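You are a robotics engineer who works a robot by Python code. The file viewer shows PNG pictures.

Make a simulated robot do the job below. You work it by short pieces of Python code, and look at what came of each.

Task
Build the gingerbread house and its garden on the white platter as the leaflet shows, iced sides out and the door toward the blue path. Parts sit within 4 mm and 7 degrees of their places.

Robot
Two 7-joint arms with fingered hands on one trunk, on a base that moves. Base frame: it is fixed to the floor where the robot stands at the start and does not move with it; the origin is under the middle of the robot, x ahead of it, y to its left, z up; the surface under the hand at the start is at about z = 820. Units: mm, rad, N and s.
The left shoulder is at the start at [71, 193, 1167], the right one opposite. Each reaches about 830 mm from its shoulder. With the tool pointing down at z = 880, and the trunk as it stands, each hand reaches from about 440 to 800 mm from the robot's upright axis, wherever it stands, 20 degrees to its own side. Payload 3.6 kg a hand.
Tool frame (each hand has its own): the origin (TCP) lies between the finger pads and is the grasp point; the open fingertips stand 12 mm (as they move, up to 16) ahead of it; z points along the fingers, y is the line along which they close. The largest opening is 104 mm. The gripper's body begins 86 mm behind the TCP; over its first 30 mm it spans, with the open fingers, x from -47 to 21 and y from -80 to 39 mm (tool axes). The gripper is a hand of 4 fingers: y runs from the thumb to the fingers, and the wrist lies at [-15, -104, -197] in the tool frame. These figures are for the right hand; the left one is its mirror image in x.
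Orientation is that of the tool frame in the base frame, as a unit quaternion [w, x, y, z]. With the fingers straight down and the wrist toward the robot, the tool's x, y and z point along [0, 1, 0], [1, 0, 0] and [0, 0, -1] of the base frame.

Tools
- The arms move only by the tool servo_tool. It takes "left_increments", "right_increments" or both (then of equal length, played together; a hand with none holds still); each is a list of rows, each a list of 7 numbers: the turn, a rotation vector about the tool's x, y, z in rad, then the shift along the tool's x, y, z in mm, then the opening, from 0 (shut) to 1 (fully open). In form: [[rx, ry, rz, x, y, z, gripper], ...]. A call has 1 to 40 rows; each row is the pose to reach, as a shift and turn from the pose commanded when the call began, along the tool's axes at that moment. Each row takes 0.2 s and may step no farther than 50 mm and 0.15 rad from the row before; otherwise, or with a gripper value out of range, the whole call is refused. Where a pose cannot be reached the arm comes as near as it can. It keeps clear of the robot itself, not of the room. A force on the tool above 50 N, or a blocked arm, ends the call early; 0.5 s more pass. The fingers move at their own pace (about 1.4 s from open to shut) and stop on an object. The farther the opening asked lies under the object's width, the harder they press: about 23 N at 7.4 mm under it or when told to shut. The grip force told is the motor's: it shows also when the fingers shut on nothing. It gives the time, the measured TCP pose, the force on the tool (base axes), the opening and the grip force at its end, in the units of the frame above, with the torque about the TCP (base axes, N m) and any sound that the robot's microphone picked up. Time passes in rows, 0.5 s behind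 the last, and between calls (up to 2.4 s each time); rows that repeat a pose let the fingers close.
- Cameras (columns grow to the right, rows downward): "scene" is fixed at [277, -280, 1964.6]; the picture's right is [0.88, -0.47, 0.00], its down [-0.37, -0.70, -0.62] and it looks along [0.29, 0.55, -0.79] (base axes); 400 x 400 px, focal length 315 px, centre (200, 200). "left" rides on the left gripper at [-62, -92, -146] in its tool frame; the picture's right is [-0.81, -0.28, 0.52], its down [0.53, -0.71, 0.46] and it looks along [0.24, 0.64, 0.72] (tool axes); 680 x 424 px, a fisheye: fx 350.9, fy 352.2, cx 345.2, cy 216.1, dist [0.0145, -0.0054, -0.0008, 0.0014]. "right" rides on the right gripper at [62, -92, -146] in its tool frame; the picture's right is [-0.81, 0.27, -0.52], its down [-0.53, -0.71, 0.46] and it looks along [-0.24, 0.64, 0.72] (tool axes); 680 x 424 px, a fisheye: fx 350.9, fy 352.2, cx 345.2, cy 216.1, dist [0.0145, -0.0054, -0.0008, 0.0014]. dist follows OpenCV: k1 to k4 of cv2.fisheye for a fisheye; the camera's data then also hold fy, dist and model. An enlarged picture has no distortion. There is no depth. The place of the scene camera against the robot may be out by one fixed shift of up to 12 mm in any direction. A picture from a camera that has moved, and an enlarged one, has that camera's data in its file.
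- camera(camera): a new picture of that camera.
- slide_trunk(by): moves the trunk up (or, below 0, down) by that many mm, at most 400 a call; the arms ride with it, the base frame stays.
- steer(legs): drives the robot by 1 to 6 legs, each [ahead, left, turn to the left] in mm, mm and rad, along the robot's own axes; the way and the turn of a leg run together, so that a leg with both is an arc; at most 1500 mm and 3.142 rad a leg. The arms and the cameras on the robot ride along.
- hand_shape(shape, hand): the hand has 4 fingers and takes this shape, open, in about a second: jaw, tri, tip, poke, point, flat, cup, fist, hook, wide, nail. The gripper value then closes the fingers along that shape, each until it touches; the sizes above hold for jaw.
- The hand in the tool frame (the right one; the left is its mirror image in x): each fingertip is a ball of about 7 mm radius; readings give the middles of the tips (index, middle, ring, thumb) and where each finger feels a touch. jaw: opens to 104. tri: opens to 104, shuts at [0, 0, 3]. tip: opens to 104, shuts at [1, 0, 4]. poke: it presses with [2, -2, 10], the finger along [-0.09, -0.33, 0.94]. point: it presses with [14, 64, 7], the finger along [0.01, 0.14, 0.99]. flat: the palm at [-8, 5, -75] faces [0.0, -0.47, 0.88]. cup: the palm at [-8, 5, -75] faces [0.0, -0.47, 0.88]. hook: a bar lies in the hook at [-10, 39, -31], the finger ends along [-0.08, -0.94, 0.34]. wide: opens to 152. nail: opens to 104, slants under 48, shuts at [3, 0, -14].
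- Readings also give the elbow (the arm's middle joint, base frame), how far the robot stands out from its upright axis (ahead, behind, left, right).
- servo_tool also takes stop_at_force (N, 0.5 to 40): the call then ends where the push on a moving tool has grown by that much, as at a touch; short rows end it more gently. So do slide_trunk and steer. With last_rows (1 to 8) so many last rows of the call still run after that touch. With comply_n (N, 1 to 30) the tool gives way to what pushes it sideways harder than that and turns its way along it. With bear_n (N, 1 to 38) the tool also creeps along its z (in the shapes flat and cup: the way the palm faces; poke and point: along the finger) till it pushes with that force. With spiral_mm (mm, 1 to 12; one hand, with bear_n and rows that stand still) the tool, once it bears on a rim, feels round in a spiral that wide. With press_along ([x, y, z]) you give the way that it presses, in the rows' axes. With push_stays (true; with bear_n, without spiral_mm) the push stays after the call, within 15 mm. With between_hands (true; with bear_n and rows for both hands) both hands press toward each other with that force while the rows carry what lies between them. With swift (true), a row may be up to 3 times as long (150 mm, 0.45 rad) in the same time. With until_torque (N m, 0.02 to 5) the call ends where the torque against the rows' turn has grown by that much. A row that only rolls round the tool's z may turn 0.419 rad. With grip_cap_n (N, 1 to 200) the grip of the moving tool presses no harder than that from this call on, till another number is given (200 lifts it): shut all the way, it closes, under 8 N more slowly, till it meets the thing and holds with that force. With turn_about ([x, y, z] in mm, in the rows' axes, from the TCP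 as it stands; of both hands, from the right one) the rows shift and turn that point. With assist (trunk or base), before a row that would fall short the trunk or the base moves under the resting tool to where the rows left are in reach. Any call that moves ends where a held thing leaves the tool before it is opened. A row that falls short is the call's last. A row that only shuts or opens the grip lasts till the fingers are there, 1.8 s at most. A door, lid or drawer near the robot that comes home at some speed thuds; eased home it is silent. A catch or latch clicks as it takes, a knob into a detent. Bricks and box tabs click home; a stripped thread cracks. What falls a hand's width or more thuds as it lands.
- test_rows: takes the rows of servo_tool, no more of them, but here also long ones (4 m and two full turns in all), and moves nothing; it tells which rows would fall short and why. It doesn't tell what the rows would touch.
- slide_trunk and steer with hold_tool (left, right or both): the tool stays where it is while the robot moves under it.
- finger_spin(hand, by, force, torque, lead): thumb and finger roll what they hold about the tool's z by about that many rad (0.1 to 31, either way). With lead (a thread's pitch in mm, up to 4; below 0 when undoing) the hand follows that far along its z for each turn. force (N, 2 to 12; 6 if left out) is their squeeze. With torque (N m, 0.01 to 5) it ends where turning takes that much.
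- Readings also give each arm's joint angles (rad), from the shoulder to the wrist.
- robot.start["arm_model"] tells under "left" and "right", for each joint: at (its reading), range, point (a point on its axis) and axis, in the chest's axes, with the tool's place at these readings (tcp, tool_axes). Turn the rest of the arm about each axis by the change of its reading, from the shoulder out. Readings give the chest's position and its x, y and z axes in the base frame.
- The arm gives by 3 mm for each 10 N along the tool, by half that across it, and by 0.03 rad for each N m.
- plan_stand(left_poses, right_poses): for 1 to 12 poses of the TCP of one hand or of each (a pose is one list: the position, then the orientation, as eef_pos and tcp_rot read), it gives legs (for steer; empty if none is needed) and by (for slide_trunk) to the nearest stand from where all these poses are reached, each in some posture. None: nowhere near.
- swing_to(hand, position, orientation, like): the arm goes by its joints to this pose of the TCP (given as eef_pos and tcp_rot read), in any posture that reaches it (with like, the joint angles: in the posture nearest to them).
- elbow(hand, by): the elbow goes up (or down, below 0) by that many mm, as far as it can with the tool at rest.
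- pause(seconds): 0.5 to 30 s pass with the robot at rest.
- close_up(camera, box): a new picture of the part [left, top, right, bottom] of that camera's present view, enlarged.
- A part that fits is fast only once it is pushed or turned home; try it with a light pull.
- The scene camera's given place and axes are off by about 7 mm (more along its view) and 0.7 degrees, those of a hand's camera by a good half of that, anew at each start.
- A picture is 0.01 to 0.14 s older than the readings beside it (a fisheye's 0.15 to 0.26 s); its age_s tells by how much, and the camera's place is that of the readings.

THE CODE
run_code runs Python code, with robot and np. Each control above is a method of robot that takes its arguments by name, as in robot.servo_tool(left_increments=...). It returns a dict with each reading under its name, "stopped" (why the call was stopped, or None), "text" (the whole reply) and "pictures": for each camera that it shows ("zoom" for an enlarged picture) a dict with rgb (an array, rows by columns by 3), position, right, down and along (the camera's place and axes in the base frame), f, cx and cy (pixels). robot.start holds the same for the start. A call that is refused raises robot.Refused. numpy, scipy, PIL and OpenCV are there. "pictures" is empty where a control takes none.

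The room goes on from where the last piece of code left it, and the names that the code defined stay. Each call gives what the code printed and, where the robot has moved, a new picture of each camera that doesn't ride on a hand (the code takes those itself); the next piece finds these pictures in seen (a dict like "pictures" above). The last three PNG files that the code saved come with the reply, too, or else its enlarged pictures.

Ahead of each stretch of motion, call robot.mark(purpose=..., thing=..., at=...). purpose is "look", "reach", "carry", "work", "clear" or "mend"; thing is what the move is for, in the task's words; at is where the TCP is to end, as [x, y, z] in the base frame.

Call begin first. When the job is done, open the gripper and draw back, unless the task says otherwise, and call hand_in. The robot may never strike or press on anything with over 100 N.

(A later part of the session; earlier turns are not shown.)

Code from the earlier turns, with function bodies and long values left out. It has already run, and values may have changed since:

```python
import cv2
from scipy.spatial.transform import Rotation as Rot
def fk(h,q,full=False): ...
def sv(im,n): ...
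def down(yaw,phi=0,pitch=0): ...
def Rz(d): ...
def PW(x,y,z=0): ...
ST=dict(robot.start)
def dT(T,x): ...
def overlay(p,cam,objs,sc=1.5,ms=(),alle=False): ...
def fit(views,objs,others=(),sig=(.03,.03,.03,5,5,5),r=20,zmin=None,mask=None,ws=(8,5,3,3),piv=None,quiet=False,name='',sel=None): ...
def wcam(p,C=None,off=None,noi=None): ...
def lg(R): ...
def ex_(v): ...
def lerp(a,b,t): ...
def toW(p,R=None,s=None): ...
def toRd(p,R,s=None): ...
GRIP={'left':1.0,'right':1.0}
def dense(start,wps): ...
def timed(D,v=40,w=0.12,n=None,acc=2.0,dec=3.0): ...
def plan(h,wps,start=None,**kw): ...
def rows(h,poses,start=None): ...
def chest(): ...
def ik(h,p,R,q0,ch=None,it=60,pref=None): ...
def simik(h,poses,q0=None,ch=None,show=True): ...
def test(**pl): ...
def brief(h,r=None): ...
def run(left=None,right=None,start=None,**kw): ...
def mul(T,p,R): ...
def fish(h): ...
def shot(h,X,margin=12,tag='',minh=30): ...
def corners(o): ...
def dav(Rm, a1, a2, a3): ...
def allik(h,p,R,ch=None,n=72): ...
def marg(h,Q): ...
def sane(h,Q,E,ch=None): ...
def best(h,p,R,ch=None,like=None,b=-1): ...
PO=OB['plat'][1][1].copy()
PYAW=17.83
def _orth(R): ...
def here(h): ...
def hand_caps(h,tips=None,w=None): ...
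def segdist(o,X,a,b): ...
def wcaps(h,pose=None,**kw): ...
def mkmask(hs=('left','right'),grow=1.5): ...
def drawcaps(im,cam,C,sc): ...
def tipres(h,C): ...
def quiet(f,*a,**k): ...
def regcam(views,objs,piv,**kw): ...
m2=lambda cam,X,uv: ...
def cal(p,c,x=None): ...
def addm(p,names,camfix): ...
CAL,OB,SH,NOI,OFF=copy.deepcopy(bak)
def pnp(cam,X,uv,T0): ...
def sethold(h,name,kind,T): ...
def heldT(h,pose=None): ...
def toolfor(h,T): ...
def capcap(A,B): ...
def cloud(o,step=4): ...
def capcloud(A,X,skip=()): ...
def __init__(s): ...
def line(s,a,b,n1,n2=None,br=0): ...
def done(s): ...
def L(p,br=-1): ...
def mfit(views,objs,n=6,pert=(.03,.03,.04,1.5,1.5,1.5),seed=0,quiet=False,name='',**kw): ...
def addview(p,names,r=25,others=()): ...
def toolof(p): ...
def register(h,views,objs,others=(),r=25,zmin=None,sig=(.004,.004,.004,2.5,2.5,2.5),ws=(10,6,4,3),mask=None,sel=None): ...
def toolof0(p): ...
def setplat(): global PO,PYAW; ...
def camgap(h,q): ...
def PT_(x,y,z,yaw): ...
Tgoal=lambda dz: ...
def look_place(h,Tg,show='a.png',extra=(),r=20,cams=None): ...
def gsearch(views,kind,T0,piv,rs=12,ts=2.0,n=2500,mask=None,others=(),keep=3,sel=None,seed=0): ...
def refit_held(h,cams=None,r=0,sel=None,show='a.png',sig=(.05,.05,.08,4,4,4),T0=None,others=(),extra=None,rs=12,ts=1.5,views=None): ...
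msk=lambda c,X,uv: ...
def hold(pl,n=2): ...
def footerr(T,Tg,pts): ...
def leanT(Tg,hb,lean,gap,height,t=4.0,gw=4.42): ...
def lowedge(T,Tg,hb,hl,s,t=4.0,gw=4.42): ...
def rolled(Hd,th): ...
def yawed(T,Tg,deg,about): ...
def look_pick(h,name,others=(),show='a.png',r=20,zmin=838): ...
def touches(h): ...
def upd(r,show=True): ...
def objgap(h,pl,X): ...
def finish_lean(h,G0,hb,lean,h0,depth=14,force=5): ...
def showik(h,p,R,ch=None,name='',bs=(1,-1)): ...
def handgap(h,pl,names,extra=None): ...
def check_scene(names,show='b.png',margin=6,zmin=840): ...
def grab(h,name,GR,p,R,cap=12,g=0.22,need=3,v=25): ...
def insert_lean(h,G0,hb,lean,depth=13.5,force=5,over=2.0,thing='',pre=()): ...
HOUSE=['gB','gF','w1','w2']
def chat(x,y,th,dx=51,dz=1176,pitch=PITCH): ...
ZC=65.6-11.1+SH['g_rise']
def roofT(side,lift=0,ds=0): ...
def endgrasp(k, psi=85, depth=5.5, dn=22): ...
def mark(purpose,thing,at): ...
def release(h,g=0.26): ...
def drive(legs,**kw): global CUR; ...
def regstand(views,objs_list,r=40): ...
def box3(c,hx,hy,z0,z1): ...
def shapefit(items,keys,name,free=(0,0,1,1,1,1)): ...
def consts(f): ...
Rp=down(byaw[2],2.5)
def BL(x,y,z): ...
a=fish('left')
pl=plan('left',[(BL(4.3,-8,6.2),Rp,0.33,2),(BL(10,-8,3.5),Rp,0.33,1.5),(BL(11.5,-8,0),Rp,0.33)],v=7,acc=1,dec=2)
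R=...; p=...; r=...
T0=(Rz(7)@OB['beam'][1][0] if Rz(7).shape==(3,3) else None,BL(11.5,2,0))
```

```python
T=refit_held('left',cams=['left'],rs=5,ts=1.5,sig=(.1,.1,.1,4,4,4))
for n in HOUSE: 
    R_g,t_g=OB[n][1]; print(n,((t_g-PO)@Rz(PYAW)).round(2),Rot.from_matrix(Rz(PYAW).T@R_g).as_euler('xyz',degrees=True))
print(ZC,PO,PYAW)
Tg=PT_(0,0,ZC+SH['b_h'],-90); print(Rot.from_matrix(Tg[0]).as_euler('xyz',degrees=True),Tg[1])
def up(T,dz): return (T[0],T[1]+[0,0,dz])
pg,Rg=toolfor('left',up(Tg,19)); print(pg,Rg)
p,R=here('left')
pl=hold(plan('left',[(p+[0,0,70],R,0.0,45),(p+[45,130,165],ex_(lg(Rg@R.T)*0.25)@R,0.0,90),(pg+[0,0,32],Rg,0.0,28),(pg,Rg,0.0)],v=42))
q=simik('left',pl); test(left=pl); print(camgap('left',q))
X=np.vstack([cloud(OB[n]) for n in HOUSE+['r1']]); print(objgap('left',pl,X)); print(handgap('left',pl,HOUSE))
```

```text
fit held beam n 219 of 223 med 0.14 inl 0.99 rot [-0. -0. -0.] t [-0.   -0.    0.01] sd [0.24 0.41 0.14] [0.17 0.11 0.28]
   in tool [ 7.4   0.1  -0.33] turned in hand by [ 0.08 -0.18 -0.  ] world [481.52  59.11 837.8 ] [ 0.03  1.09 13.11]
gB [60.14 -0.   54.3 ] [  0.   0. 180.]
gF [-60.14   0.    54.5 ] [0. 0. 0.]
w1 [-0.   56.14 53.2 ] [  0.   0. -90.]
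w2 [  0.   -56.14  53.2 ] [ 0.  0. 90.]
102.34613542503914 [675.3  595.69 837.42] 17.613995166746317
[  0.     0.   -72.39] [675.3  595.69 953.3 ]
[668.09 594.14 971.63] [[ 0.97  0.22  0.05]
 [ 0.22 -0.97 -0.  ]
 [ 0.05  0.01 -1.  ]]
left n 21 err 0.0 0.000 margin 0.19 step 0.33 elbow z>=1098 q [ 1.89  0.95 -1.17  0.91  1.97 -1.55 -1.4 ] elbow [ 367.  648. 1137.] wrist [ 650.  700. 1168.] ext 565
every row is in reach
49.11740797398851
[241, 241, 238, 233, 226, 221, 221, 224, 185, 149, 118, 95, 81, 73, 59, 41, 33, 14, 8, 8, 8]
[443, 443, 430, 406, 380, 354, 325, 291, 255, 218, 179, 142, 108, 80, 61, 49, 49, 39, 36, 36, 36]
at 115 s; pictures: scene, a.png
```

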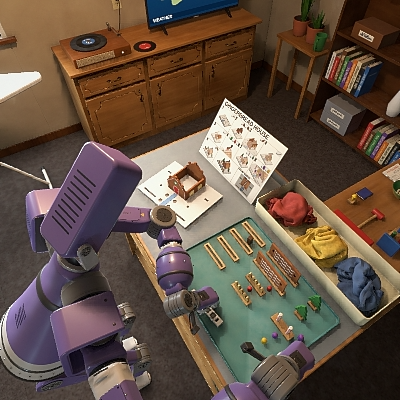

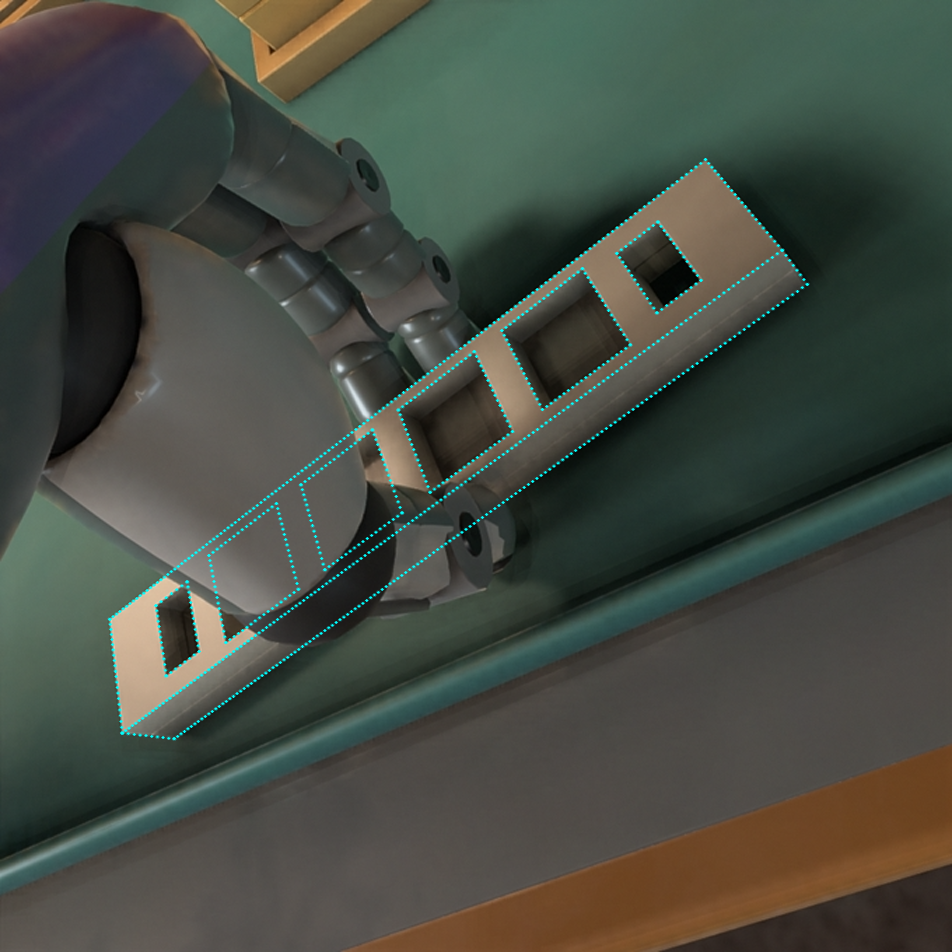

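```python
pg,Rg=toolfor('left',up(Tg,21.5))
pl=hold(plan('left',[(p+[0,0,70],R,0.0,45),(p+[45,130,165],ex_(lg(Rg@R.T)*0.25)@R,0.0,90),(pg+[0,0,30],Rg,0.0,26),(pg,Rg,0.0)],v=42))
mark('carry','ridge beam',toolfor('left',Tg)[0])
run(left=pl,stop_at_force=None) if False else run(left=pl)
a=fish('left'); sv(a['rgb'],'b.png')
look_place('left',Tg,extra=HOUSE)
```

```text
t 119.8 rows 21 stopped: None left_mean force: [0.2, -0.01, -0.56] | left_touch: [[-8.7, 11.5, 4.1], [7.3, 10.5, 4.4], -, [1.2, -13.4, 3.1]] | right_mean force: [0.16, -0.17, -0.06] | left joints allow a turn about the tool's z of: [0.349, -4.014]
left pos [670.86 593.91 976.49] F [0.6, 1.0, -0.1] T [-0.01, 0.01, -0.02] w 18.0 gf 11.8 q [ 1.92  0.95 -1.23  0.9   2.   -1.53 -1.42] elb [366.1, 645.2, 1143.7]
   off target [ 2.76 -0.23  2.36] [ 0.15 -0.28 -0.06]
register left n 688 inl 0.96 hand is off its reading by [ 0.25  0.97 -1.48] [-0.12  0.04  0.08]
fit held beam n 225 of 228 med 0.19 inl 0.96 rot [0.01 0.   0.  ] t [ 0. -0. -0.] sd [0.37 0.25 0.15] [0.13 0.17 0.29]
   in tool [7.59 0.09 0.49] turned in hand by [ 1.13 -1.71  0.33] world [678.55 596.48 974.91] [ -1.37   1.23 -72.68]
ERR pos [ 0.23  3.33 21.61] rot [-1.37  1.23 -0.28]
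at 120 s; pictures: scene, b.png, a.png
```

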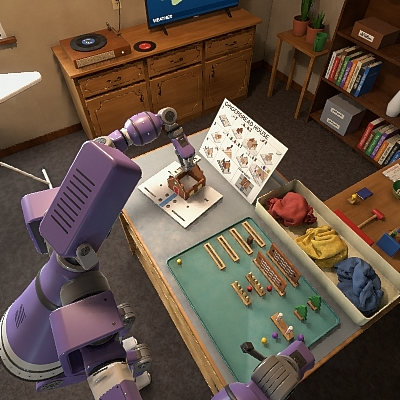

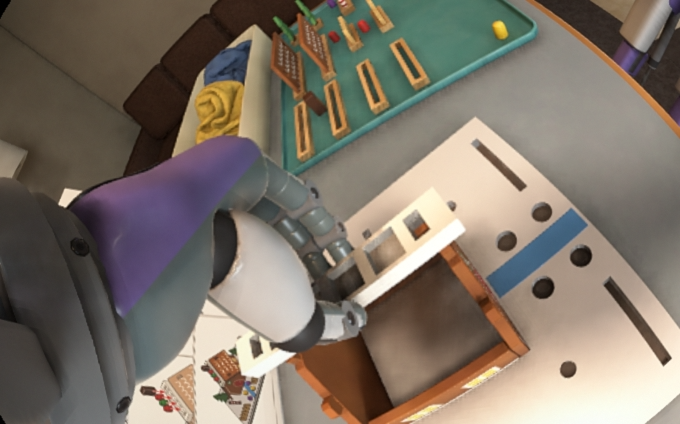

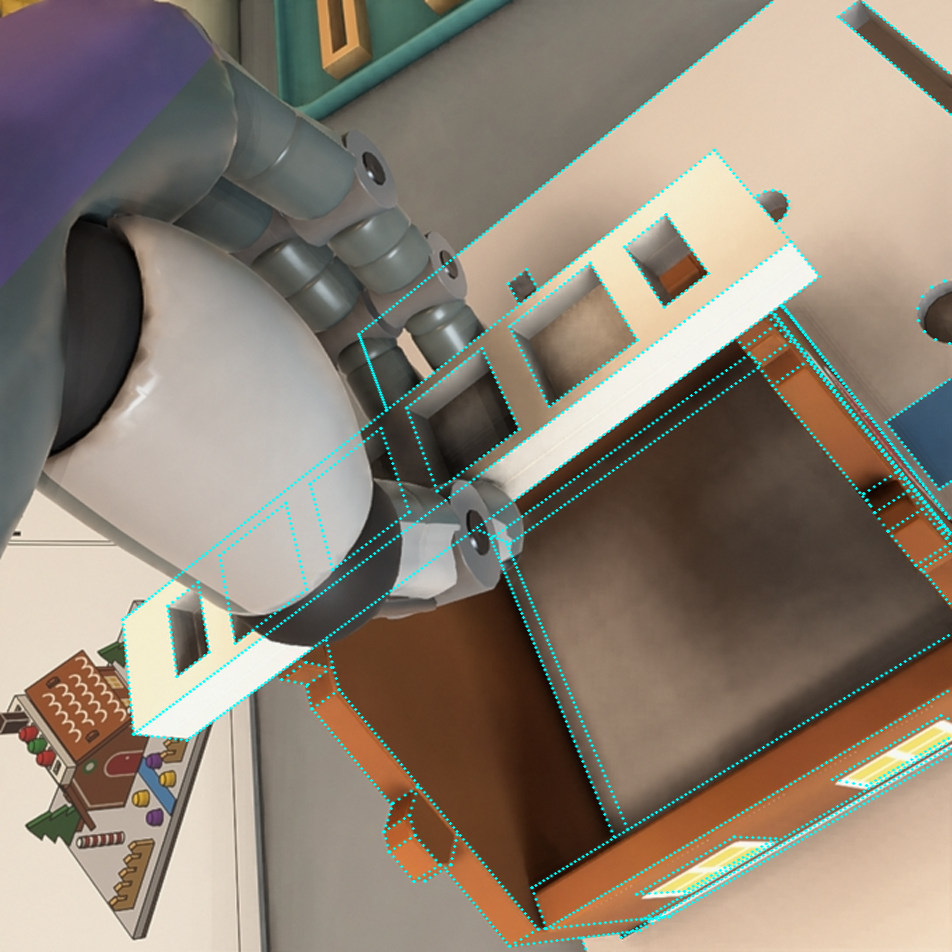

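```python
mk=mkmask()
Hb=('beam',heldT('left'))
ims=[]
for n in('gF','gB'):
    X=np.array([PW((-60 if n=='gF' else 60),y,z) for y in(-15,62) for z in(50,116)])
    z=shot('left',X,margin=8,tag='tab'); c=wcam(z)
    piv=PW((-60.14 if n=='gF' else 60.14),0,-5)
    ob=fit([(z,c)],[OB[n]],others=[Hb]+[OB[k] for k in HOUSE if k!=n],sig=(.01,.01,.004,.4,.6,.2),r=0,ws=(8,5,3),piv=piv,mask=mk,name=n)
    Tn=ob[0][1]; tab=Tn[0]@np.array([0,0,SH['g_rise']+8])+Tn[1]; print(n,'tab at',(tab-PO)@Rz(PYAW))
    globals()['fit_'+n]=ob[0]
    ims.append(cv2.resize(overlay(z,c,ob+[Hb],1.4),(952,952)))
sv(np.hstack(ims),'a.png')
```

```text
fit gF n 252 of 266 med 0.75 inl 0.69 rot [-0.41 -0.19 -0.11] t [0.06 0.28 0.05] sd [0.14 0.12 0.12] [0.23 0.23 0.19]
gF tab at [-60.13   1.14 110.39]
fit gB n 234 of 276 med 0.29 inl 0.76 rot [-0.09  0.08  0.03] t [0.16 0.   0.04] sd [0.15 0.17 0.16] [0.31 0.27 0.18]
gB tab at [ 60.5    0.09 110.19]
at 120 s; pictures: a.png
```

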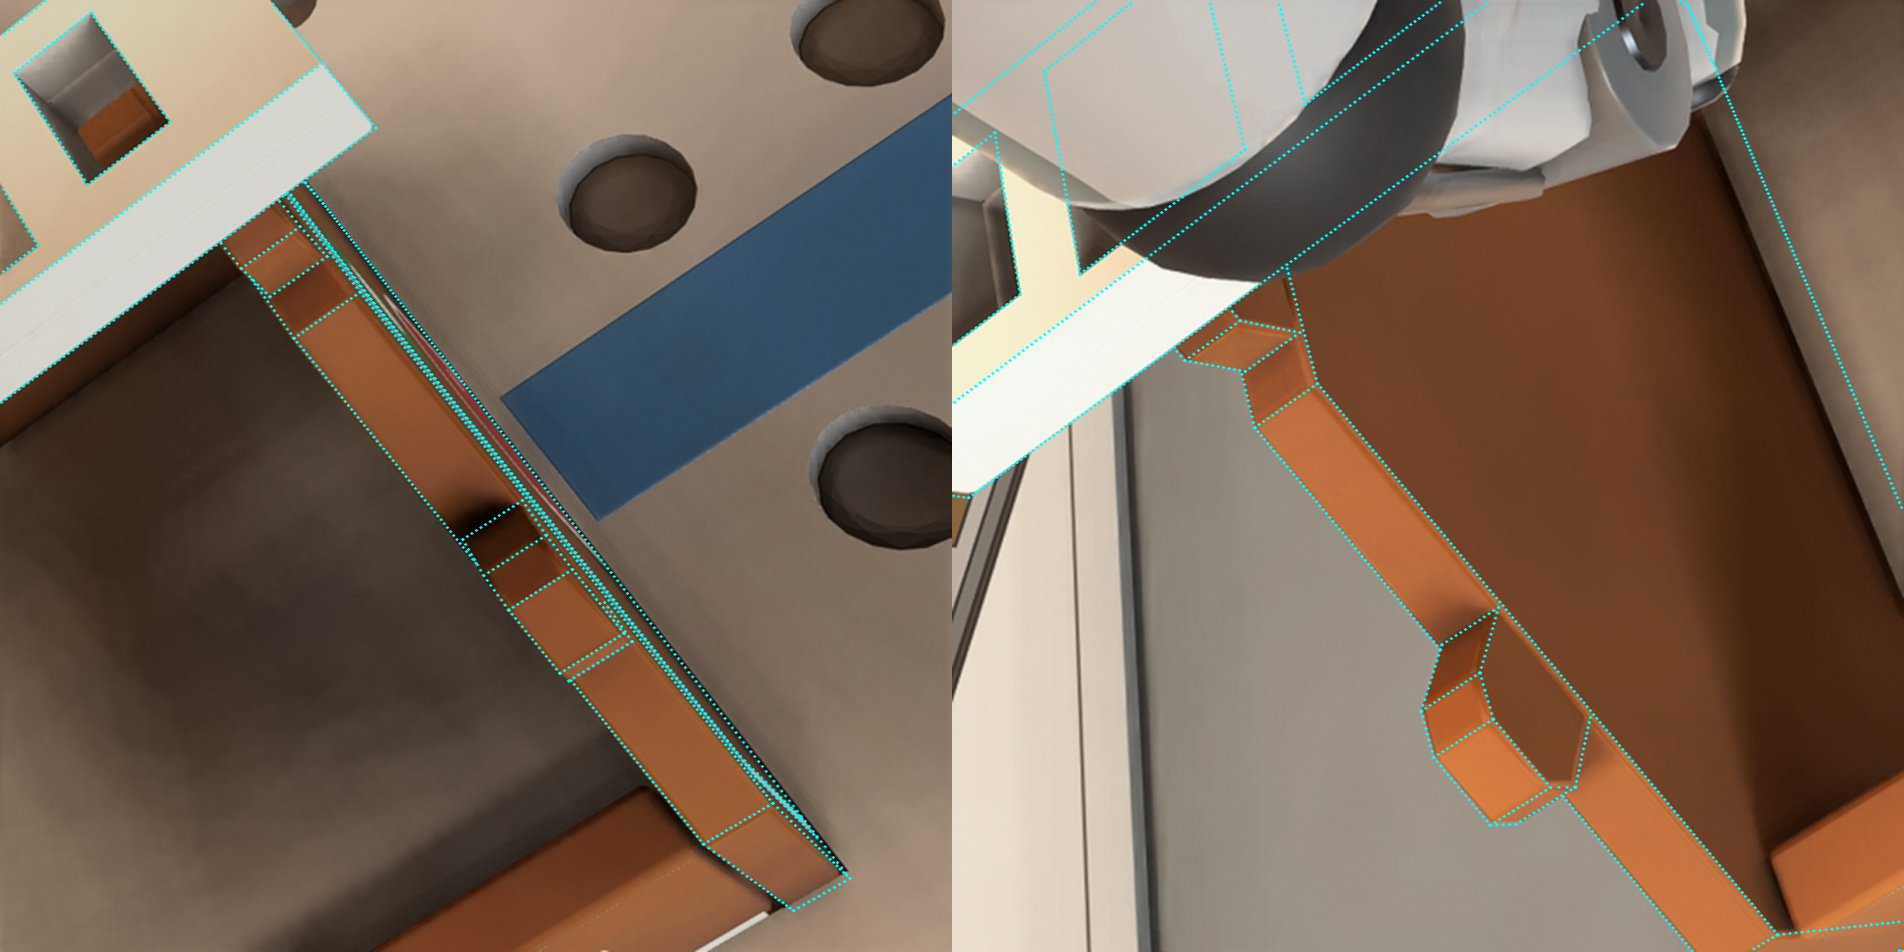

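```python
SH['tab_t']=4.0
Tg=PT_(0.2,0.45,ZC+SH['b_h'],-90.3)
pg,Rg=toolfor('left',up(Tg,14.2))
pl=hold(plan('left',[(pg,Rg,0.0)],v=6,acc=1,dec=1.5))
run(left=pl)
look_place('left',Tg,extra=HOUSE,r=10)
```

```text
t 120.8 rows 5 stopped: None left_mean force: [0.23, -0.04, -0.95] | left_touch: [[-9.1, 11.3, 4.4], [8.6, 10.6, 3.6], -, [1.4, -12.6, 3.4]] | right_mean force: [-0.52, -0.16, 0.14] | left joints allow a turn about the tool's z of: [0.524, -4.189]
left pos [667.51 593.04 968.07] F [-0.5, 0.0, -0.2] T [0.02, 0.0, 0.01] w 18.2 gf 12.3 q [ 1.88  0.98 -1.21  0.96  2.02 -1.49 -1.43] elb [355.8, 656.0, 1137.7]
   off target [-0.4  -1.54  0.67] [ 0.13 -0.05 -0.32]
register left n 646 inl 0.95 hand is off its reading by [ 0.72  0.35 -0.59] [-0.14 -0.03 -0.  ]
fit held beam n 220 of 223 med 0.19 inl 0.93 rot [0.01 0.   0.  ] t [ 0. -0. -0.] sd [0.38 0.24 0.15] [0.14 0.18 0.3 ]
   in tool [8.12 0.01 0.83] turned in hand by [-1.05 -0.27  1.75] world [676.2  595.14 967.29] [ -0.19  -0.93 -74.83]
ERR pos [ 1.24  0.5  13.99] rot [-0.21 -0.92 -2.15]
at 121 s; pictures: scene, a.png
```

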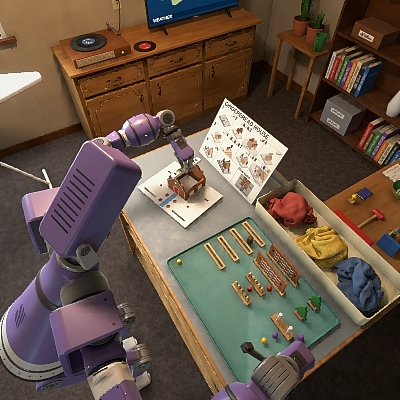

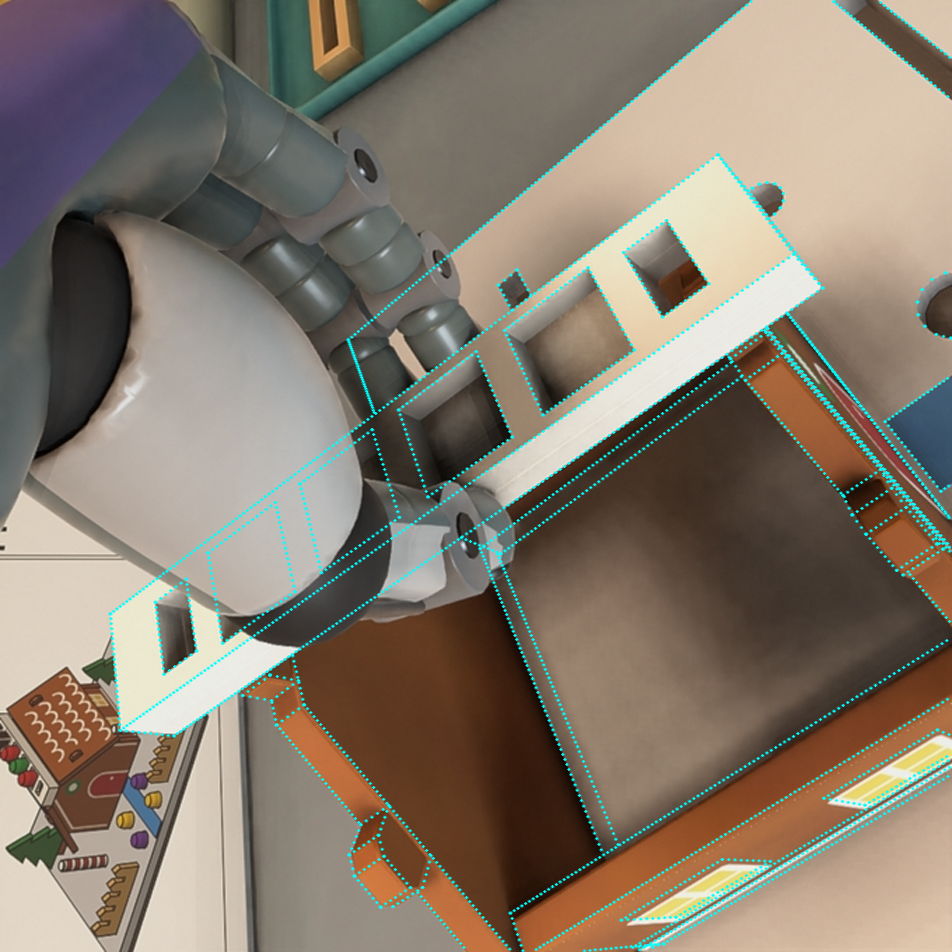

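```python
pg,Rg=toolfor('left',Tg)
pl=[(pg+[0,0,dz],Rg,0.0) for dz in(13.6,13,11.5,9.5,7,4.5,2,0,-1.2,-2)]
r=run(left=pl,stop_at_force=3.5)
look_place('left',Tg,extra=HOUSE,r=10)
```

```text
t 123.1 rows 10 stopped: None left_touch: [[-8.7, 11.6, 4.0], [8.0, 10.4, 4.3], -, [1.2, -13.8, 3.6]] | left joints allow a turn about the tool's z of: [0.524, -4.189]
left pos [666.27 593.84 954.64] F [0.3, -0.4, 1.7] T [0.0, 0.01, -0.02] w 18.0 gf 11.7 q [ 1.87  1.01 -1.26  1.    2.04 -1.42 -1.4 ] elb [349.0, 658.4, 1135.4]
   off target [-1.19 -0.28  3.17] [-0.17  0.01 -0.02]
register left n 586 inl 0.95 hand is off its reading by [ 0.68  0.46 -0.84] [-0.1   0.16  0.1 ]
fit held beam n 217 of 221 med 0.19 inl 0.94 rot [0.01 0.   0.  ] t [ 0.   -0.   -0.01] sd [0.38 0.25 0.14] [0.15 0.17 0.3 ]
   in tool [8.   0.06 0.67] turned in hand by [ 0.46  0.21 -0.04] world [674.73 596.29 953.74] [ -0.01   0.24 -72.53]
ERR pos [-0.29 -0.57  0.44] rot [-0.01  0.24  0.15]
at 123 s; pictures: scene, a.png
```

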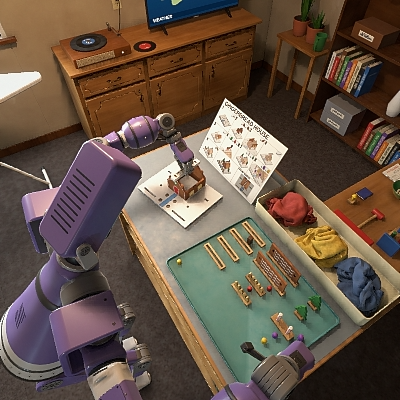

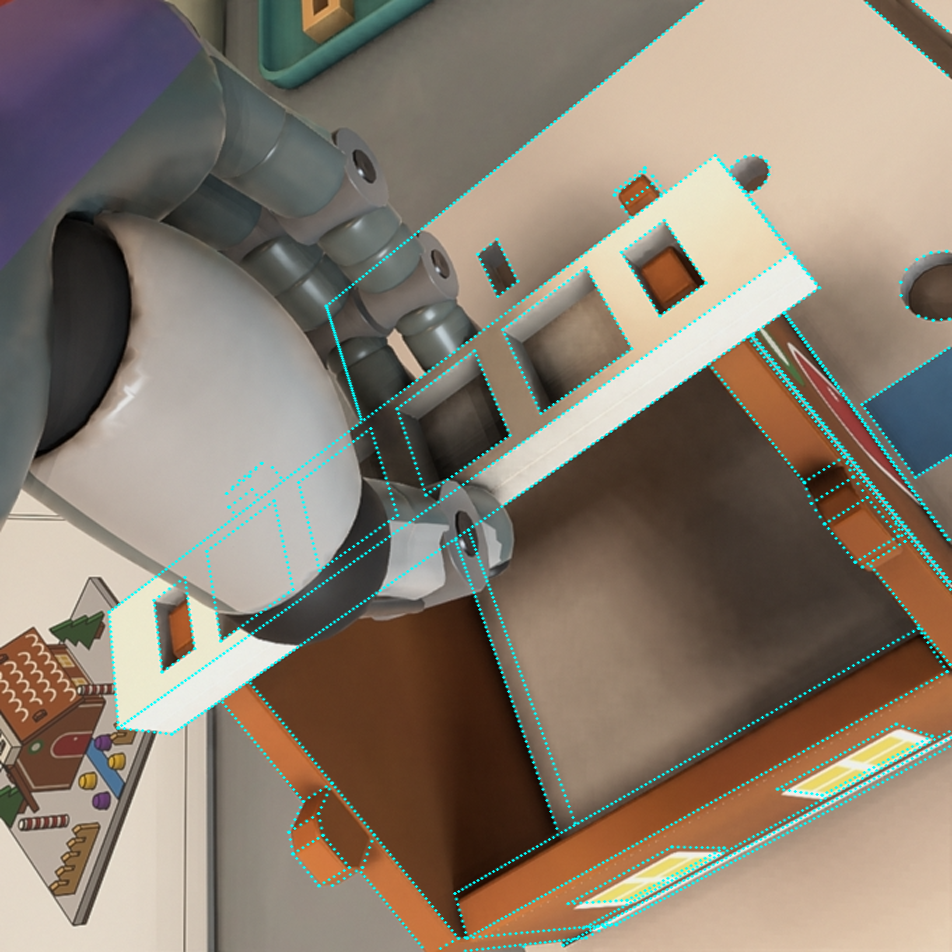

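```python
OB['beam']=('beam',PT_(0,0.3,ZC+SH['b_h'],-90.1)); HOUSE.append('beam')
mark('clear','ridge beam',pg+[0,0,50])
release('left',0.38)
for s in(-1,1):
    T=roofT(s); print(s,((T[1]-PO)@Rz(PYAW)),(Rz(PYAW).T@T[0]))
print(endgrasp(1,90,6,40),endgrasp(-1,90,6,40))
print(OB['r1'],OB['r2'])
z=shot('left',np.vstack([corners(OB['r1']),corners(OB['r2'])]),margin=15); sv(overlay(z,wcam(z),[OB['r1'],OB['r2']],1.4),'a.png')
z=shot('right',np.vstack([corners(OB['r1']),corners(OB['r2'])]),margin=15); sv(overlay(z,wcam(z),[OB['r1'],OB['r2']],1.4),'b.png')
```

```text
released: w 40.0 touch None F [-0.1, 0.0, -0.5]
-1 [  0.   -16.07 103.19] [[-0.   -1.    0.  ]
 [ 0.71  0.    0.71]
 [-0.71  0.    0.71]]
1 [ -0.    16.07 103.19] [[ 0.    1.    0.  ]
 [-0.71  0.   -0.71]
 [-0.71  0.    0.71]]
(array([  0.  ,  75.55, -40.  ]), array([[ 0.,  1.,  0.],
       [ 0.,  0., -1.],
       [-1.,  0., -0.]])) (array([  0.  , -75.55, -40.  ]), array([[ 0.,  1.,  0.],
       [ 0.,  0.,  1.],
       [ 1.,  0., -0.]]))
('roof', (array([[ 1.  , -0.06, -0.  ],
       [ 0.06,  1.  , -0.  ],
       [ 0.  ,  0.  ,  1.  ]]), array([752.56,  48.42, 906.54]))) ('roof', (array([[ 1.  , -0.06, -0.  ],
       [ 0.06,  1.  , -0.  ],
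       [ 0.  ,  0.  ,  1.  ]]), array([817.8 ,  52.45, 906.36])))
at 125 s; pictures: scene, a.png, b.png
```

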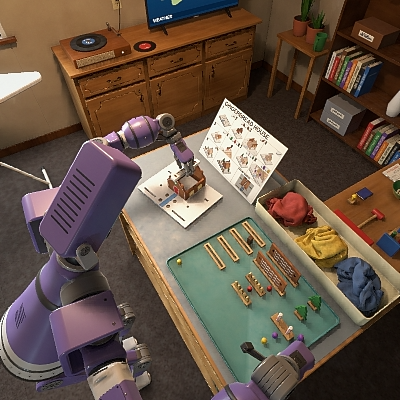

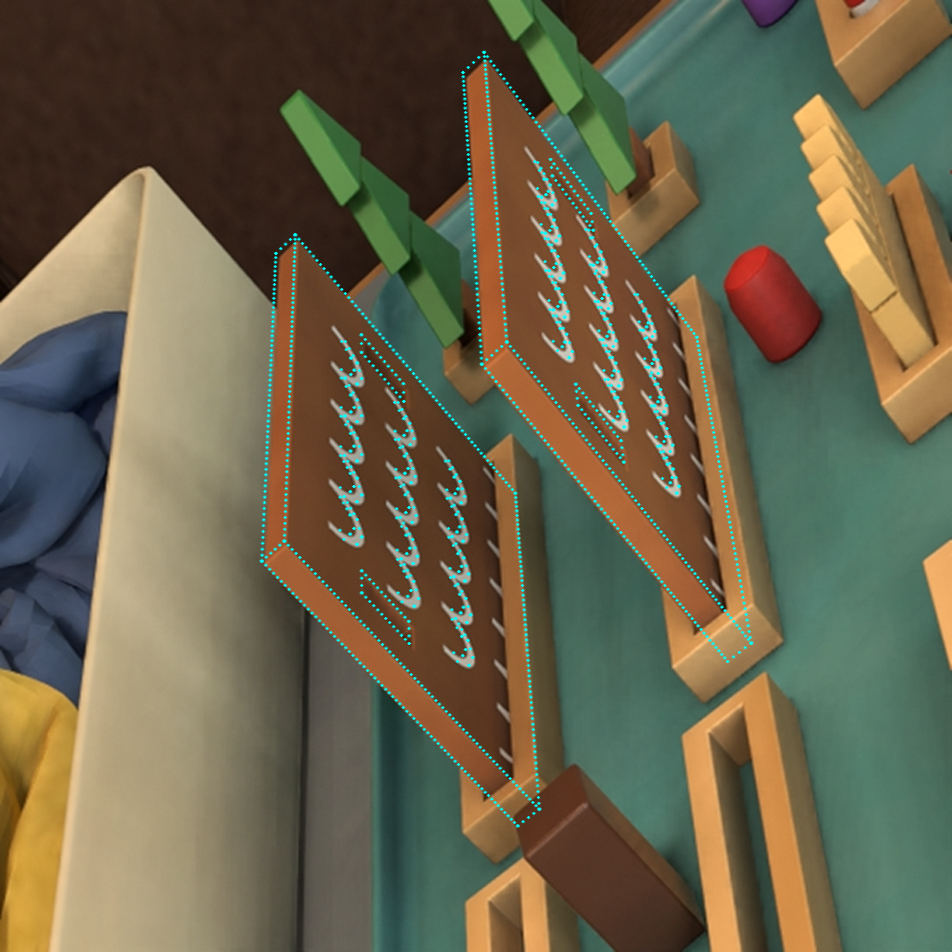

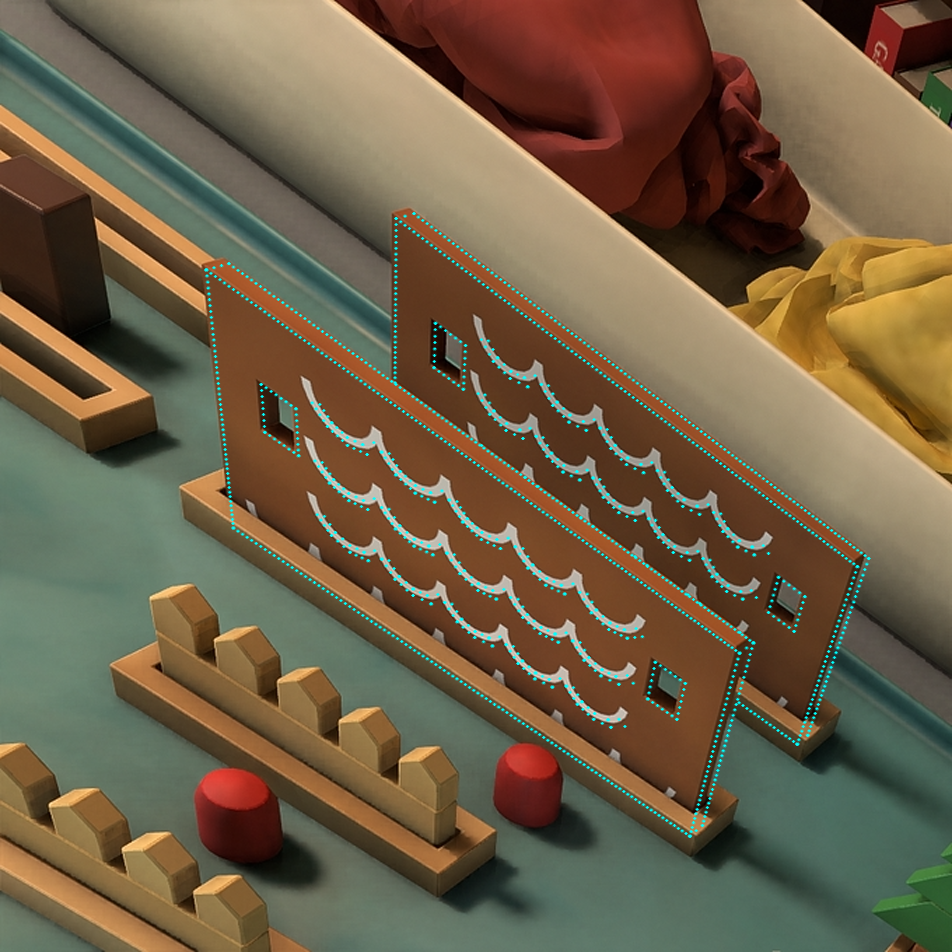

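```python
def gpose(T,GR): return T[0]@GR[0]+T[1],T[0]@GR[1]
XH=np.vstack([cloud(OB[n],3) for n in HOUSE])
for psi in(90,80,72,65):
  for dn in(20,28,36):
    GR=endgrasp(1,psi,6,dn)
    p,R=gpose(OB['r1'][1],GR); C=wcaps('left',(p,R),w=26); low=min(min(a[2],b[2])-r for a,b,r in C)
    p2,R2=gpose(roofT(-1),GR); g=capcloud(wcaps('left',(p2,R2),w=6),XH); g2=capcloud(wcaps('left',(p2,R2),w=24),XH); low2=min(min(a[2],b[2])-r for a,b,r in wcaps('left',(p2,R2),w=24))
    print(psi,dn,'pick low %.0f'%low,best('left',p,R),'| place',g[:2],g2[:2],'low %.0f'%low2,best('left',p2,R2))
```

```text
90 20 pick low 819 (array([ 1.54,  0.29, -1.66,  0.96, -2.09, -0.48, -1.38]), np.float64(0.6869294055370068), np.float64(559.6297516774767)) | place (-0.7, 5) (-0.5, 5) low 874 (array([ 0.83,  0.8 , -0.73,  2.16, -0.33, -1.79, -2.58]), np.float64(0.2174457552398421), np.float64(334.93369043092537))
90 28 pick low 811 (array([ 1.52,  0.27, -1.63,  0.92, -2.15, -0.49, -1.34]), np.float64(0.6704578067989351), np.float64(563.8746979920193)) | place (-0.8, 5) (-0.5, 5) low 868 (array([ 2.13,  0.81, -2.34,  2.14,  0.36, -1.78, -1.61]), np.float64(0.22296839853019357), np.float64(339.50861719065193))
90 36 pick low 803 (array([ 1.53,  0.25, -1.7 ,  0.88, -2.1 , -0.53, -1.34]), np.float64(0.6494411191486522), np.float64(568.2005773554537)) | place (-0.8, 5) (-0.5, 5) low 863 (array([ 2.1 ,  0.79, -2.32,  2.12,  0.36, -1.79, -1.61]), np.float64(0.21784068142726087), np.float64(344.20869414027595))
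80 20 pick low 854 (array([ 1.6 ,  0.35, -1.66,  1.1 , -1.96, -0.27, -1.6 ]), np.float64(0.7487095242249211), np.float64(542.1152759803267)) | place (-1.5, 2) (-1.5, 2) low 880 (array([-0.83,  2.24,  0.68,  2.23,  0.38, -1.59, -1.74]), np.float64(0.2818220098590589), np.float64(316.85608220649885))
80 28 pick low 846 (array([ 1.58,  0.34, -1.64,  1.07, -2.03, -0.27, -1.54]), np.float64(0.7365517173872709), np.float64(545.9823881268734)) | place (-1.6, 2) (-1.5, 2) low 875 (array([ 1.83,  1.06, -1.89,  2.22,  0.22, -1.7 , -2.04]), np.float64(0.29734557257919336), np.float64(320.8144371941547))
80 36 pick low 838 (array([ 1.56,  0.32, -1.62,  1.04, -2.11, -0.28, -1.49]), np.float64(0.7233709764184049), np.float64(549.9386955258784)) | place (-1.6, 2) (-1.5, 2) low 869 (array([ 1.94,  1.01, -2.04,  2.2 ,  0.26, -1.69, -1.96]), np.float64(0.31352798766828505), np.float64(324.92157393310873))
72 20 pick low 862 (array([ 1.59,  0.38, -1.54,  1.18, -1.61, -0.05, -2.09]), np.float64(0.7771334796572917), np.float64(530.5799745006038)) | place (-2.6, 2) (-2.6, 2) low 885 (array([-0.88,  2.06,  0.83,  2.26,  0.38, -1.49, -2.01]), np.float64(0.2497235943815581), np.float64(308.610322455826))
72 28 pick low 854 (array([ 1.61,  0.37, -1.61,  1.16, -1.7 , -0.1 , -1.95]), np.float64(0.7664304301902591), np.float64(534.1160715871566)) | place (-2.7, 2) (-2.6, 2) low 879 (array([-0.82,  2.14,  0.73,  2.25,  0.4 , -1.47, -1.93]), np.float64(0.2627428233730771), np.float64(311.964013412819))
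72 36 pick low 846 (array([ 1.59,  0.35, -1.59,  1.13, -1.87, -0.1 , -1.81]), np.float64(0.7554870260982645), np.float64(537.7479442199807)) | place (-2.6, 2) (-2.6, 2) low 874 (array([-0.86,  2.16,  0.76,  2.24,  0.39, -1.48, -1.92]), np.float64(0.2764689879811031), np.float64(315.4849600488012))
65 20 pick low 869 (array([ 1.66,  0.38, -1.58,  1.24,  0.39, -0.1 ,  2.19]), np.float64(0.7860293932965048), np.float64(522.6201979513828)) | place (-3.6, 2) (-3.5, 2) low 889 (array([-0.9 ,  1.96,  0.92,  2.27,  0.44, -1.38, -2.22]), np.float64(0.2414984447216857), np.float64(306.48333858678285))
65 28 pick low 861 (array([ 1.63,  0.38, -1.57,  1.22,  0.42, -0.09,  2.14]), np.float64(0.7770548784066822), np.float64(525.8527238902877)) | place (-3.6, 2) (-3.6, 2) low 884 (array([-0.8 ,  2.03,  0.79,  2.26,  0.45, -1.36, -2.13]), np.float64(0.25221971186182524), np.float64(309.2533103490889))
65 36 pick low 853 (array([ 1.61,  0.37, -1.55,  1.19,  0.46, -0.08,  2.08]), np.float64(0.7674314712992372), np.float64(529.1864587623263)) | place (-3.5, 2) (-3.6, 2) low 878 (array([-0.85,  2.05,  0.82,  2.25,  0.44, -1.37, -2.12]), np.float64(0.2636735038079494), np.float64(312.2037522299421))
at 125 s; pictures: none, as the robot has not moved
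```

```python
def simq(h,poses,q0=None,ch=None):
    q=np.array(ST[h+'_joint angles'] if q0 is None else q0); ch=chest() if ch is None else ch; o=[];PP=[];QQ=[]
    for ps in poses:
        q2,e,er,P=ik(h,ps[0],ps[1],q,ch,it=14); o.append((e,er,marg(h,q2),np.abs(q2-q).max(),camgap(h,q2),abs(q2[5]),P[3,2],np.linalg.norm(P[5]-P[1]))); q=q2; PP.append(P); QQ.append(q)
    o=np.array(o)
    return dict(q=q,err=round(o[:,0].max(),1),marg=round(o[:,2].min(),2),step=round(o[:,3].max(),2),cam=round(o[:,4].min()),q6=round(o[:,5].min(),2),elb=round(o[:,6].min()),ext=(round(o[:,7].min()),round(o[:,7].max())),P=PP,Q=QQ)
def sq(d): return ' '.join('%s %s'%(k,np.round(v,2) if k=='q' else v) for k,v in d.items() if k not in'PQ')
def armcaps(h,P,pose,w): return [(P[1],P[3],60),(P[3],P[5],55)]+wcaps(h,pose,w=w,shape='tri')
def panelT(c,yaw,tilt):
    R=Rz(yaw)@ex_([0,np.radians(tilt),0]); return (R,np.array(c,float)+R@[0,0,42])
GT=(np.array([0,0,-9.]),down(0))
GE=endgrasp(1,90,5.3,41)
pL,RL_=here('left'); pR,RR_=here('right')
res_=[]
for c in([680,230,990],[720,250,990],[700,300,1000],[740,300,1000]):
  for yaw in(20,40,60):
    for tilt in(0,):
        T=panelT(c,yaw,tilt); pg,Rg=gpose(T,GE); pre=pg-Rg[:,2]*45
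        pl=plan('left',[(pL+[0,0,55],RL_,.3,40),(pre,Rg,.25)],start=(pL,RL_,.38),v=45,w=.14); a=simq('left',pl)
        pf,Rf=gpose(roofT(-1,30),GE); pl2=plan('left',[(pf,Rf,0)],start=(pg,Rg,0),v=45,w=.14); b=simq('left',pl2,a['q'])
        p1,R1=gpose(OB['r1'][1],GT); ph,Rh=gpose(T,GT)
        pr=plan('right',[(p1,R1,.2),(p1+[0,0,80],R1,0,50),(ph,Rh,0)],start=(pR,RR_,.3),v=50,w=.14); r=simq('right',pr)
        print(c,yaw,tilt,'\n  L1',len(pl),sq(a),'\n  L2',len(pl2),sq(b),'\n  R ',sq(r),'gap',capcap(armcaps('left',b['P'][0],(pg,Rg),8),armcaps('right',r['P'][-1],(ph,Rh),8)))
```

```text
[680, 230, 990] 20 0 
  L1 19 q [ 0.57  0.71 -0.25  2.01  1.11 -0.26  1.21] err 0.0 marg 0.49 step 0.53 cam 49 q6 0.09 elb 927 ext (371, 557) 
  L2 15 q [ 0.53 -0.27  0.03  2.13 -0.91 -1.15  2.79] err 0.0 marg 0.13 step 0.28 cam 93 q6 0.4 elb 852 ext (323, 374) 
  R  q [ 2.2   0.43 -1.58  1.64 -1.96  1.2  -2.19] err 0.2 marg 0.03 step 0.13 cam 93 q6 1.04 elb 1120 ext (401, 488) gap (51.7, 4, 4)
[680, 230, 990] 40 0 
  L1 21 q [ 0.98  1.02 -1.11  2.3   2.39  0.94  0.05] err 0.0 marg 0.21 step 0.38 cam 51 q6 0.1 elb 1003 ext (298, 556) 
  L2 13 q [ 0.55  0.02 -0.15  2.13  2.32  1.39 -0.14] err 0.0 marg 0.29 step 0.19 cam 93 q6 0.98 elb 855 ext (318, 343) 
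  R  q [ 2.19  0.47 -1.58  1.57 -1.73  1.03 -2.67] err 0.2 marg 0.03 step 0.14 cam 93 q6 1.03 elb 1118 ext (401, 487) gap (51.7, 4, 4)
[680, 230, 990] 60 0 
  L1 22 q [ 0.67  0.53 -0.94  2.34  2.17  1.31 -0.4 ] err 0.1 marg 0.14 step 0.36 cam 52 q6 0.14 elb 892 ext (279, 556) 
  L2 11 q [ 0.55 -0.01 -0.13  2.13  2.31  1.37 -0.16] err 0.0 marg 0.31 step 0.14 cam 93 q6 1.26 elb 854 ext (324, 343) 
  R  q [ 2.05  0.45 -1.36  1.43 -1.57  1.13 -2.97] err 9.6 marg 0.03 step 0.13 cam 93 q6 0.98 elb 1119 ext (401, 492) gap (51.7, 4, 4)
[720, 250, 990] 20 0 
  L1 19 q [ 0.8   0.87 -0.5   1.84  1.44 -0.09  1.03] err 0.0 marg 0.48 step 0.25 cam 48 q6 0.09 elb 953 ext (410, 561) 
  L2 15 q [ 0.53 -0.27  0.03  2.13 -0.91 -1.15  2.79] err 0.0 marg 0.13 step 0.43 cam 93 q6 0.29 elb 853 ext (333, 410) 
  R  q [ 2.2   0.31 -1.6   1.4  -1.91  1.15 -2.31] err 0.2 marg 0.03 step 0.13 cam 93 q6 1.05 elb 1119 ext (401, 497) gap (51.7, 4, 4)
[720, 250, 990] 40 0 
  L1 21 q [ 1.09  1.04 -1.14  2.18  2.43  0.84  0.13] err 0.0 marg 0.34 step 0.44 cam 51 q6 0.15 elb 992 ext (331, 556) 
  L2 13 q [ 0.55  0.02 -0.15  2.13  2.32  1.39 -0.14] err 0.0 marg 0.35 step 0.22 cam 93 q6 0.89 elb 855 ext (333, 353) 
  R  q [ 2.19  0.34 -1.59  1.32 -1.66  1.   -2.8 ] err 0.2 marg 0.03 step 0.14 cam 93 q6 1.0 elb 1118 ext (401, 509) gap (51.7, 4, 4)
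[720, 250, 990] 60 0 
  L1 22 q [ 0.8   0.61 -0.94  2.26  2.29  1.29 -0.31] err 0.0 marg 0.23 step 0.39 cam 51 q6 0.01 elb 914 ext (304, 556) 
  L2 11 q [ 0.55 -0.   -0.14  2.13  2.31  1.37 -0.16] err 0.0 marg 0.37 step 0.14 cam 93 q6 1.24 elb 855 ext (340, 345) 
  R  q [ 2.03  0.29 -1.31  1.14 -1.57  1.16 -2.97] err 15.3 marg 0.03 step 0.15 cam 93 q6 0.96 elb 1119 ext (401, 537) gap (51.7, 4, 4)
[700, 300, 1000] 20 0 
  L1 19 q [ 0.58  0.77 -0.11  1.87  1.73 -0.36  0.67] err 0.0 marg 0.48 step 0.17 cam 48 q6 0.36 elb 943 ext (404, 562) 
  L2 15 q [ 0.53 -0.27  0.03  2.13 -0.91 -1.15  2.79] err 0.0 marg 0.13 step 0.46 cam 93 q6 0.21 elb 852 ext (326, 399) 
  R  q [ 2.23  0.19 -1.6   1.38 -1.92  1.19 -2.21] err 0.2 marg 0.03 step 0.14 cam 93 q6 1.06 elb 1119 ext (401, 501) gap (51.7, 4, 4)
[700, 300, 1000] 40 0 
  L1 21 q [ 0.84  1.19 -0.87  2.24  2.38  0.72  0.21] err 0.0 marg 0.28 step 0.4 cam 51 q6 0.09 elb 979 ext (315, 556) 
  L2 13 q [ 0.55  0.02 -0.15  2.13  2.32  1.39 -0.14] err 0.0 marg 0.29 step 0.21 cam 93 q6 0.78 elb 855 ext (320, 343) 
  R  q [ 2.21  0.24 -1.58  1.33 -1.71  1.04 -2.68] err 0.2 marg 0.03 step 0.14 cam 93 q6 1.04 elb 1119 ext (401, 509) gap (51.7, 4, 4)
[700, 300, 1000] 60 0 
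  L1 22 q [ 0.65  0.76 -0.78  2.38  2.34  1.22 -0.29] err 0.0 marg 0.13 step 0.41 cam 51 q6 0.17 elb 932 ext (277, 556) 
  L2 11 q [ 0.55 -0.   -0.14  2.13  2.31  1.37 -0.16] err 0.0 marg 0.26 step 0.14 cam 93 q6 1.19 elb 855 ext (312, 343) 
  R  q [ 2.09  0.21 -1.38  1.18 -1.57  1.12 -2.97] err 10.1 marg 0.03 step 0.13 cam 93 q6 0.99 elb 1120 ext (401, 532) gap (51.7, 4, 4)
[740, 300, 1000] 20 0 
  L1 19 q [ 0.74  0.72 -0.18  1.71  1.76 -0.41  0.61] err 0.0 marg 0.47 step 0.16 cam 47 q6 0.41 elb 941 ext (438, 568) 
  L2 15 q [ 0.53 -0.27  0.03  2.13 -0.91 -1.15  2.79] err 0.0 marg 0.13 step 0.39 cam 93 q6 0.25 elb 853 ext (335, 433) 
  R  q [ 2.22  0.11 -1.6   1.14 -1.86  1.13 -2.37] err 0.2 marg 0.03 step 0.13 cam 93 q6 1.05 elb 1119 ext (401, 536) gap (51.7, 4, 4)
[740, 300, 1000] 40 0 
  L1 21 q [ 1.09  1.15 -1.08  2.11  2.42  0.7   0.26] err 0.0 marg 0.41 step 0.5 cam 51 q6 0.14 elb 978 ext (348, 557) 
  L2 13 q [ 0.55  0.02 -0.15  2.13  2.32  1.39 -0.14] err 0.1 marg 0.33 step 0.24 cam 93 q6 0.76 elb 855 ext (335, 365) 
  R  q [ 2.2   0.15 -1.58  1.07 -1.62  1.01 -2.87] err 0.2 marg 0.03 step 0.13 cam 93 q6 1.01 elb 1119 ext (401, 546) gap (51.7, 4, 4)
[740, 300, 1000] 60 0 
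  L1 22 q [ 0.85  0.79 -0.89  2.27  2.42  1.23 -0.21] err 0.0 marg 0.25 step 0.39 cam 51 q6 0.13 elb 951 ext (308, 556) 
  L2 11 q [ 0.55  0.   -0.14  2.13  2.31  1.38 -0.15] err 0.0 marg 0.37 step 0.14 cam 93 q6 1.2 elb 855 ext (340, 343) 
  R  q [ 2.07  0.07 -1.29  0.84 -1.57  1.17 -2.97] err 18.6 marg 0.03 step 0.16 cam 93 q6 0.98 elb 1120 ext (401, 572) gap (51.7, 4, 4)
at 125 s; pictures: none, as the robot has not moved
```

```python
GT=(np.array([0,0,-7.]),down(0))
TH=panelT([720,270,995],35,0); pg,Rg=gpose(TH,GE); pre=pg-Rg[:,2]*60
def fkW(h,q,ch=None):
    cp,cR=chest() if ch is None else ch; p,R=fk(h,q)[:2]; return cR@p+cp,cR@R
def jpath(h,q0,q1,a,b,n=12):
    """poses along the joint-space line, blended so that it starts at pose a and ends at pose b"""
    P=[fkW(h,q0+(q1-q0)*t) for t in np.linspace(0,1,n+1)]; d0=a[0]-P[0][0]; d1=b[0]-P[-1][0]; r0=lg(a[1]@P[0][1].T); r1=lg(b[1]@P[-1][1].T)
    return [(p+d0*(1-t)+d1*t,ex_(r0*(1-t)+r1*t)@R) for (p,R),t in zip(P,np.linspace(0,1,n+1))]
pa=pL+[0,0,40]
qa=ik('left',pa,RL_,ST['left_joint angles'])[0]
Q,E,d=allik('left',pre,Rg); m=(Q[:,5]>0)&(E[:,2]>980); i=np.argmin(np.linalg.norm(Q[m]-qa,axis=1)); qb=Q[m][i]; print(qa,qb,E[m][i])
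JP=jpath('left',qa,qb,(pa,RL_),(pre,Rg),8)
print([p.round().tolist() for p,R in JP])
wl=[(pa,RL_,.38,25)]+[(p,R,.38+(.24-.38)*k/8,20) for k,(p,R) in enumerate(JP) if k>0]
plL=plan('left',wl,v=45,w=.13); a=simq('left',plL); print(len(plL),sq(a)); print(np.array(a['Q']).round(2)[::2])
print(handgap('left',plL,HOUSE))
p1,R1=gpose(OB['r1'][1],GT)
plR=plan('right',[(p1+[-20,-25,75],R1,.3,45),(p1+[0,0,32],R1,.25)],start=(pR,RR_,1.0),v=42); r=simq('right',plR); print(len(plR),sq(r))
test(left=plL,right=plR)
```

```text
[ 1.94  1.   -1.23  0.98  2.01 -1.5  -1.36] [ 0.64  0.99 -0.52  2.13  2.57  0.43 -0.1 ] [215.5  661.93 986.78]
[[668.0, 594.0, 993.0], [688.0, 532.0, 967.0], [697.0, 473.0, 953.0], [697.0, 422.0, 951.0], [692.0, 384.0, 958.0], [683.0, 361.0, 971.0], [672.0, 354.0, 984.0], [659.0, 362.0, 993.0], [642.0, 382.0, 996.0]]
22 q [ 1.08  1.19 -1.1   2.13  2.31  0.63  0.36] err 0.0 marg 0.38 step 0.21 cam 55 q6 0.08 elb 985 ext (342, 556)
[[ 1.88  1.   -1.23  0.99  2.02 -1.45 -1.39]
 [ 1.78  1.   -1.12  1.11  2.05 -1.31 -1.21]
 [ 1.59  0.98 -0.98  1.25  2.1  -1.07 -1.04]
 [ 1.4   0.96 -0.84  1.39  2.11 -0.88 -0.87]
 [ 1.23  0.93 -0.71  1.51  2.1  -0.7  -0.69]
 [ 1.07  0.9  -0.59  1.62  2.06 -0.54 -0.49]
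 [ 0.94  0.88 -0.53  1.73  1.99 -0.36 -0.25]
 [ 0.88  0.93 -0.57  1.84  1.89 -0.13  0.07]
 [ 1.07  1.1  -0.95  1.95  2.01  0.26  0.28]
 [ 1.07  1.16 -1.04  2.05  2.21  0.48  0.29]
 [ 1.07  1.18 -1.08  2.12  2.31  0.61  0.34]]
[6, 19, 11, 34, 53, 63, 58, 49, 37, 27, 22, 22, 27, 36, 47, 60, 72, 78, 74, 70, 69, 68]
12 q [ 1.98  0.69 -1.56  1.46 -2.1   1.05 -2.29] err 0.4 marg 0.03 step 0.11 cam 93 q6 1.05 elb 1142 ext (402, 485)
every row is in reach
at 125 s; pictures: scene
```

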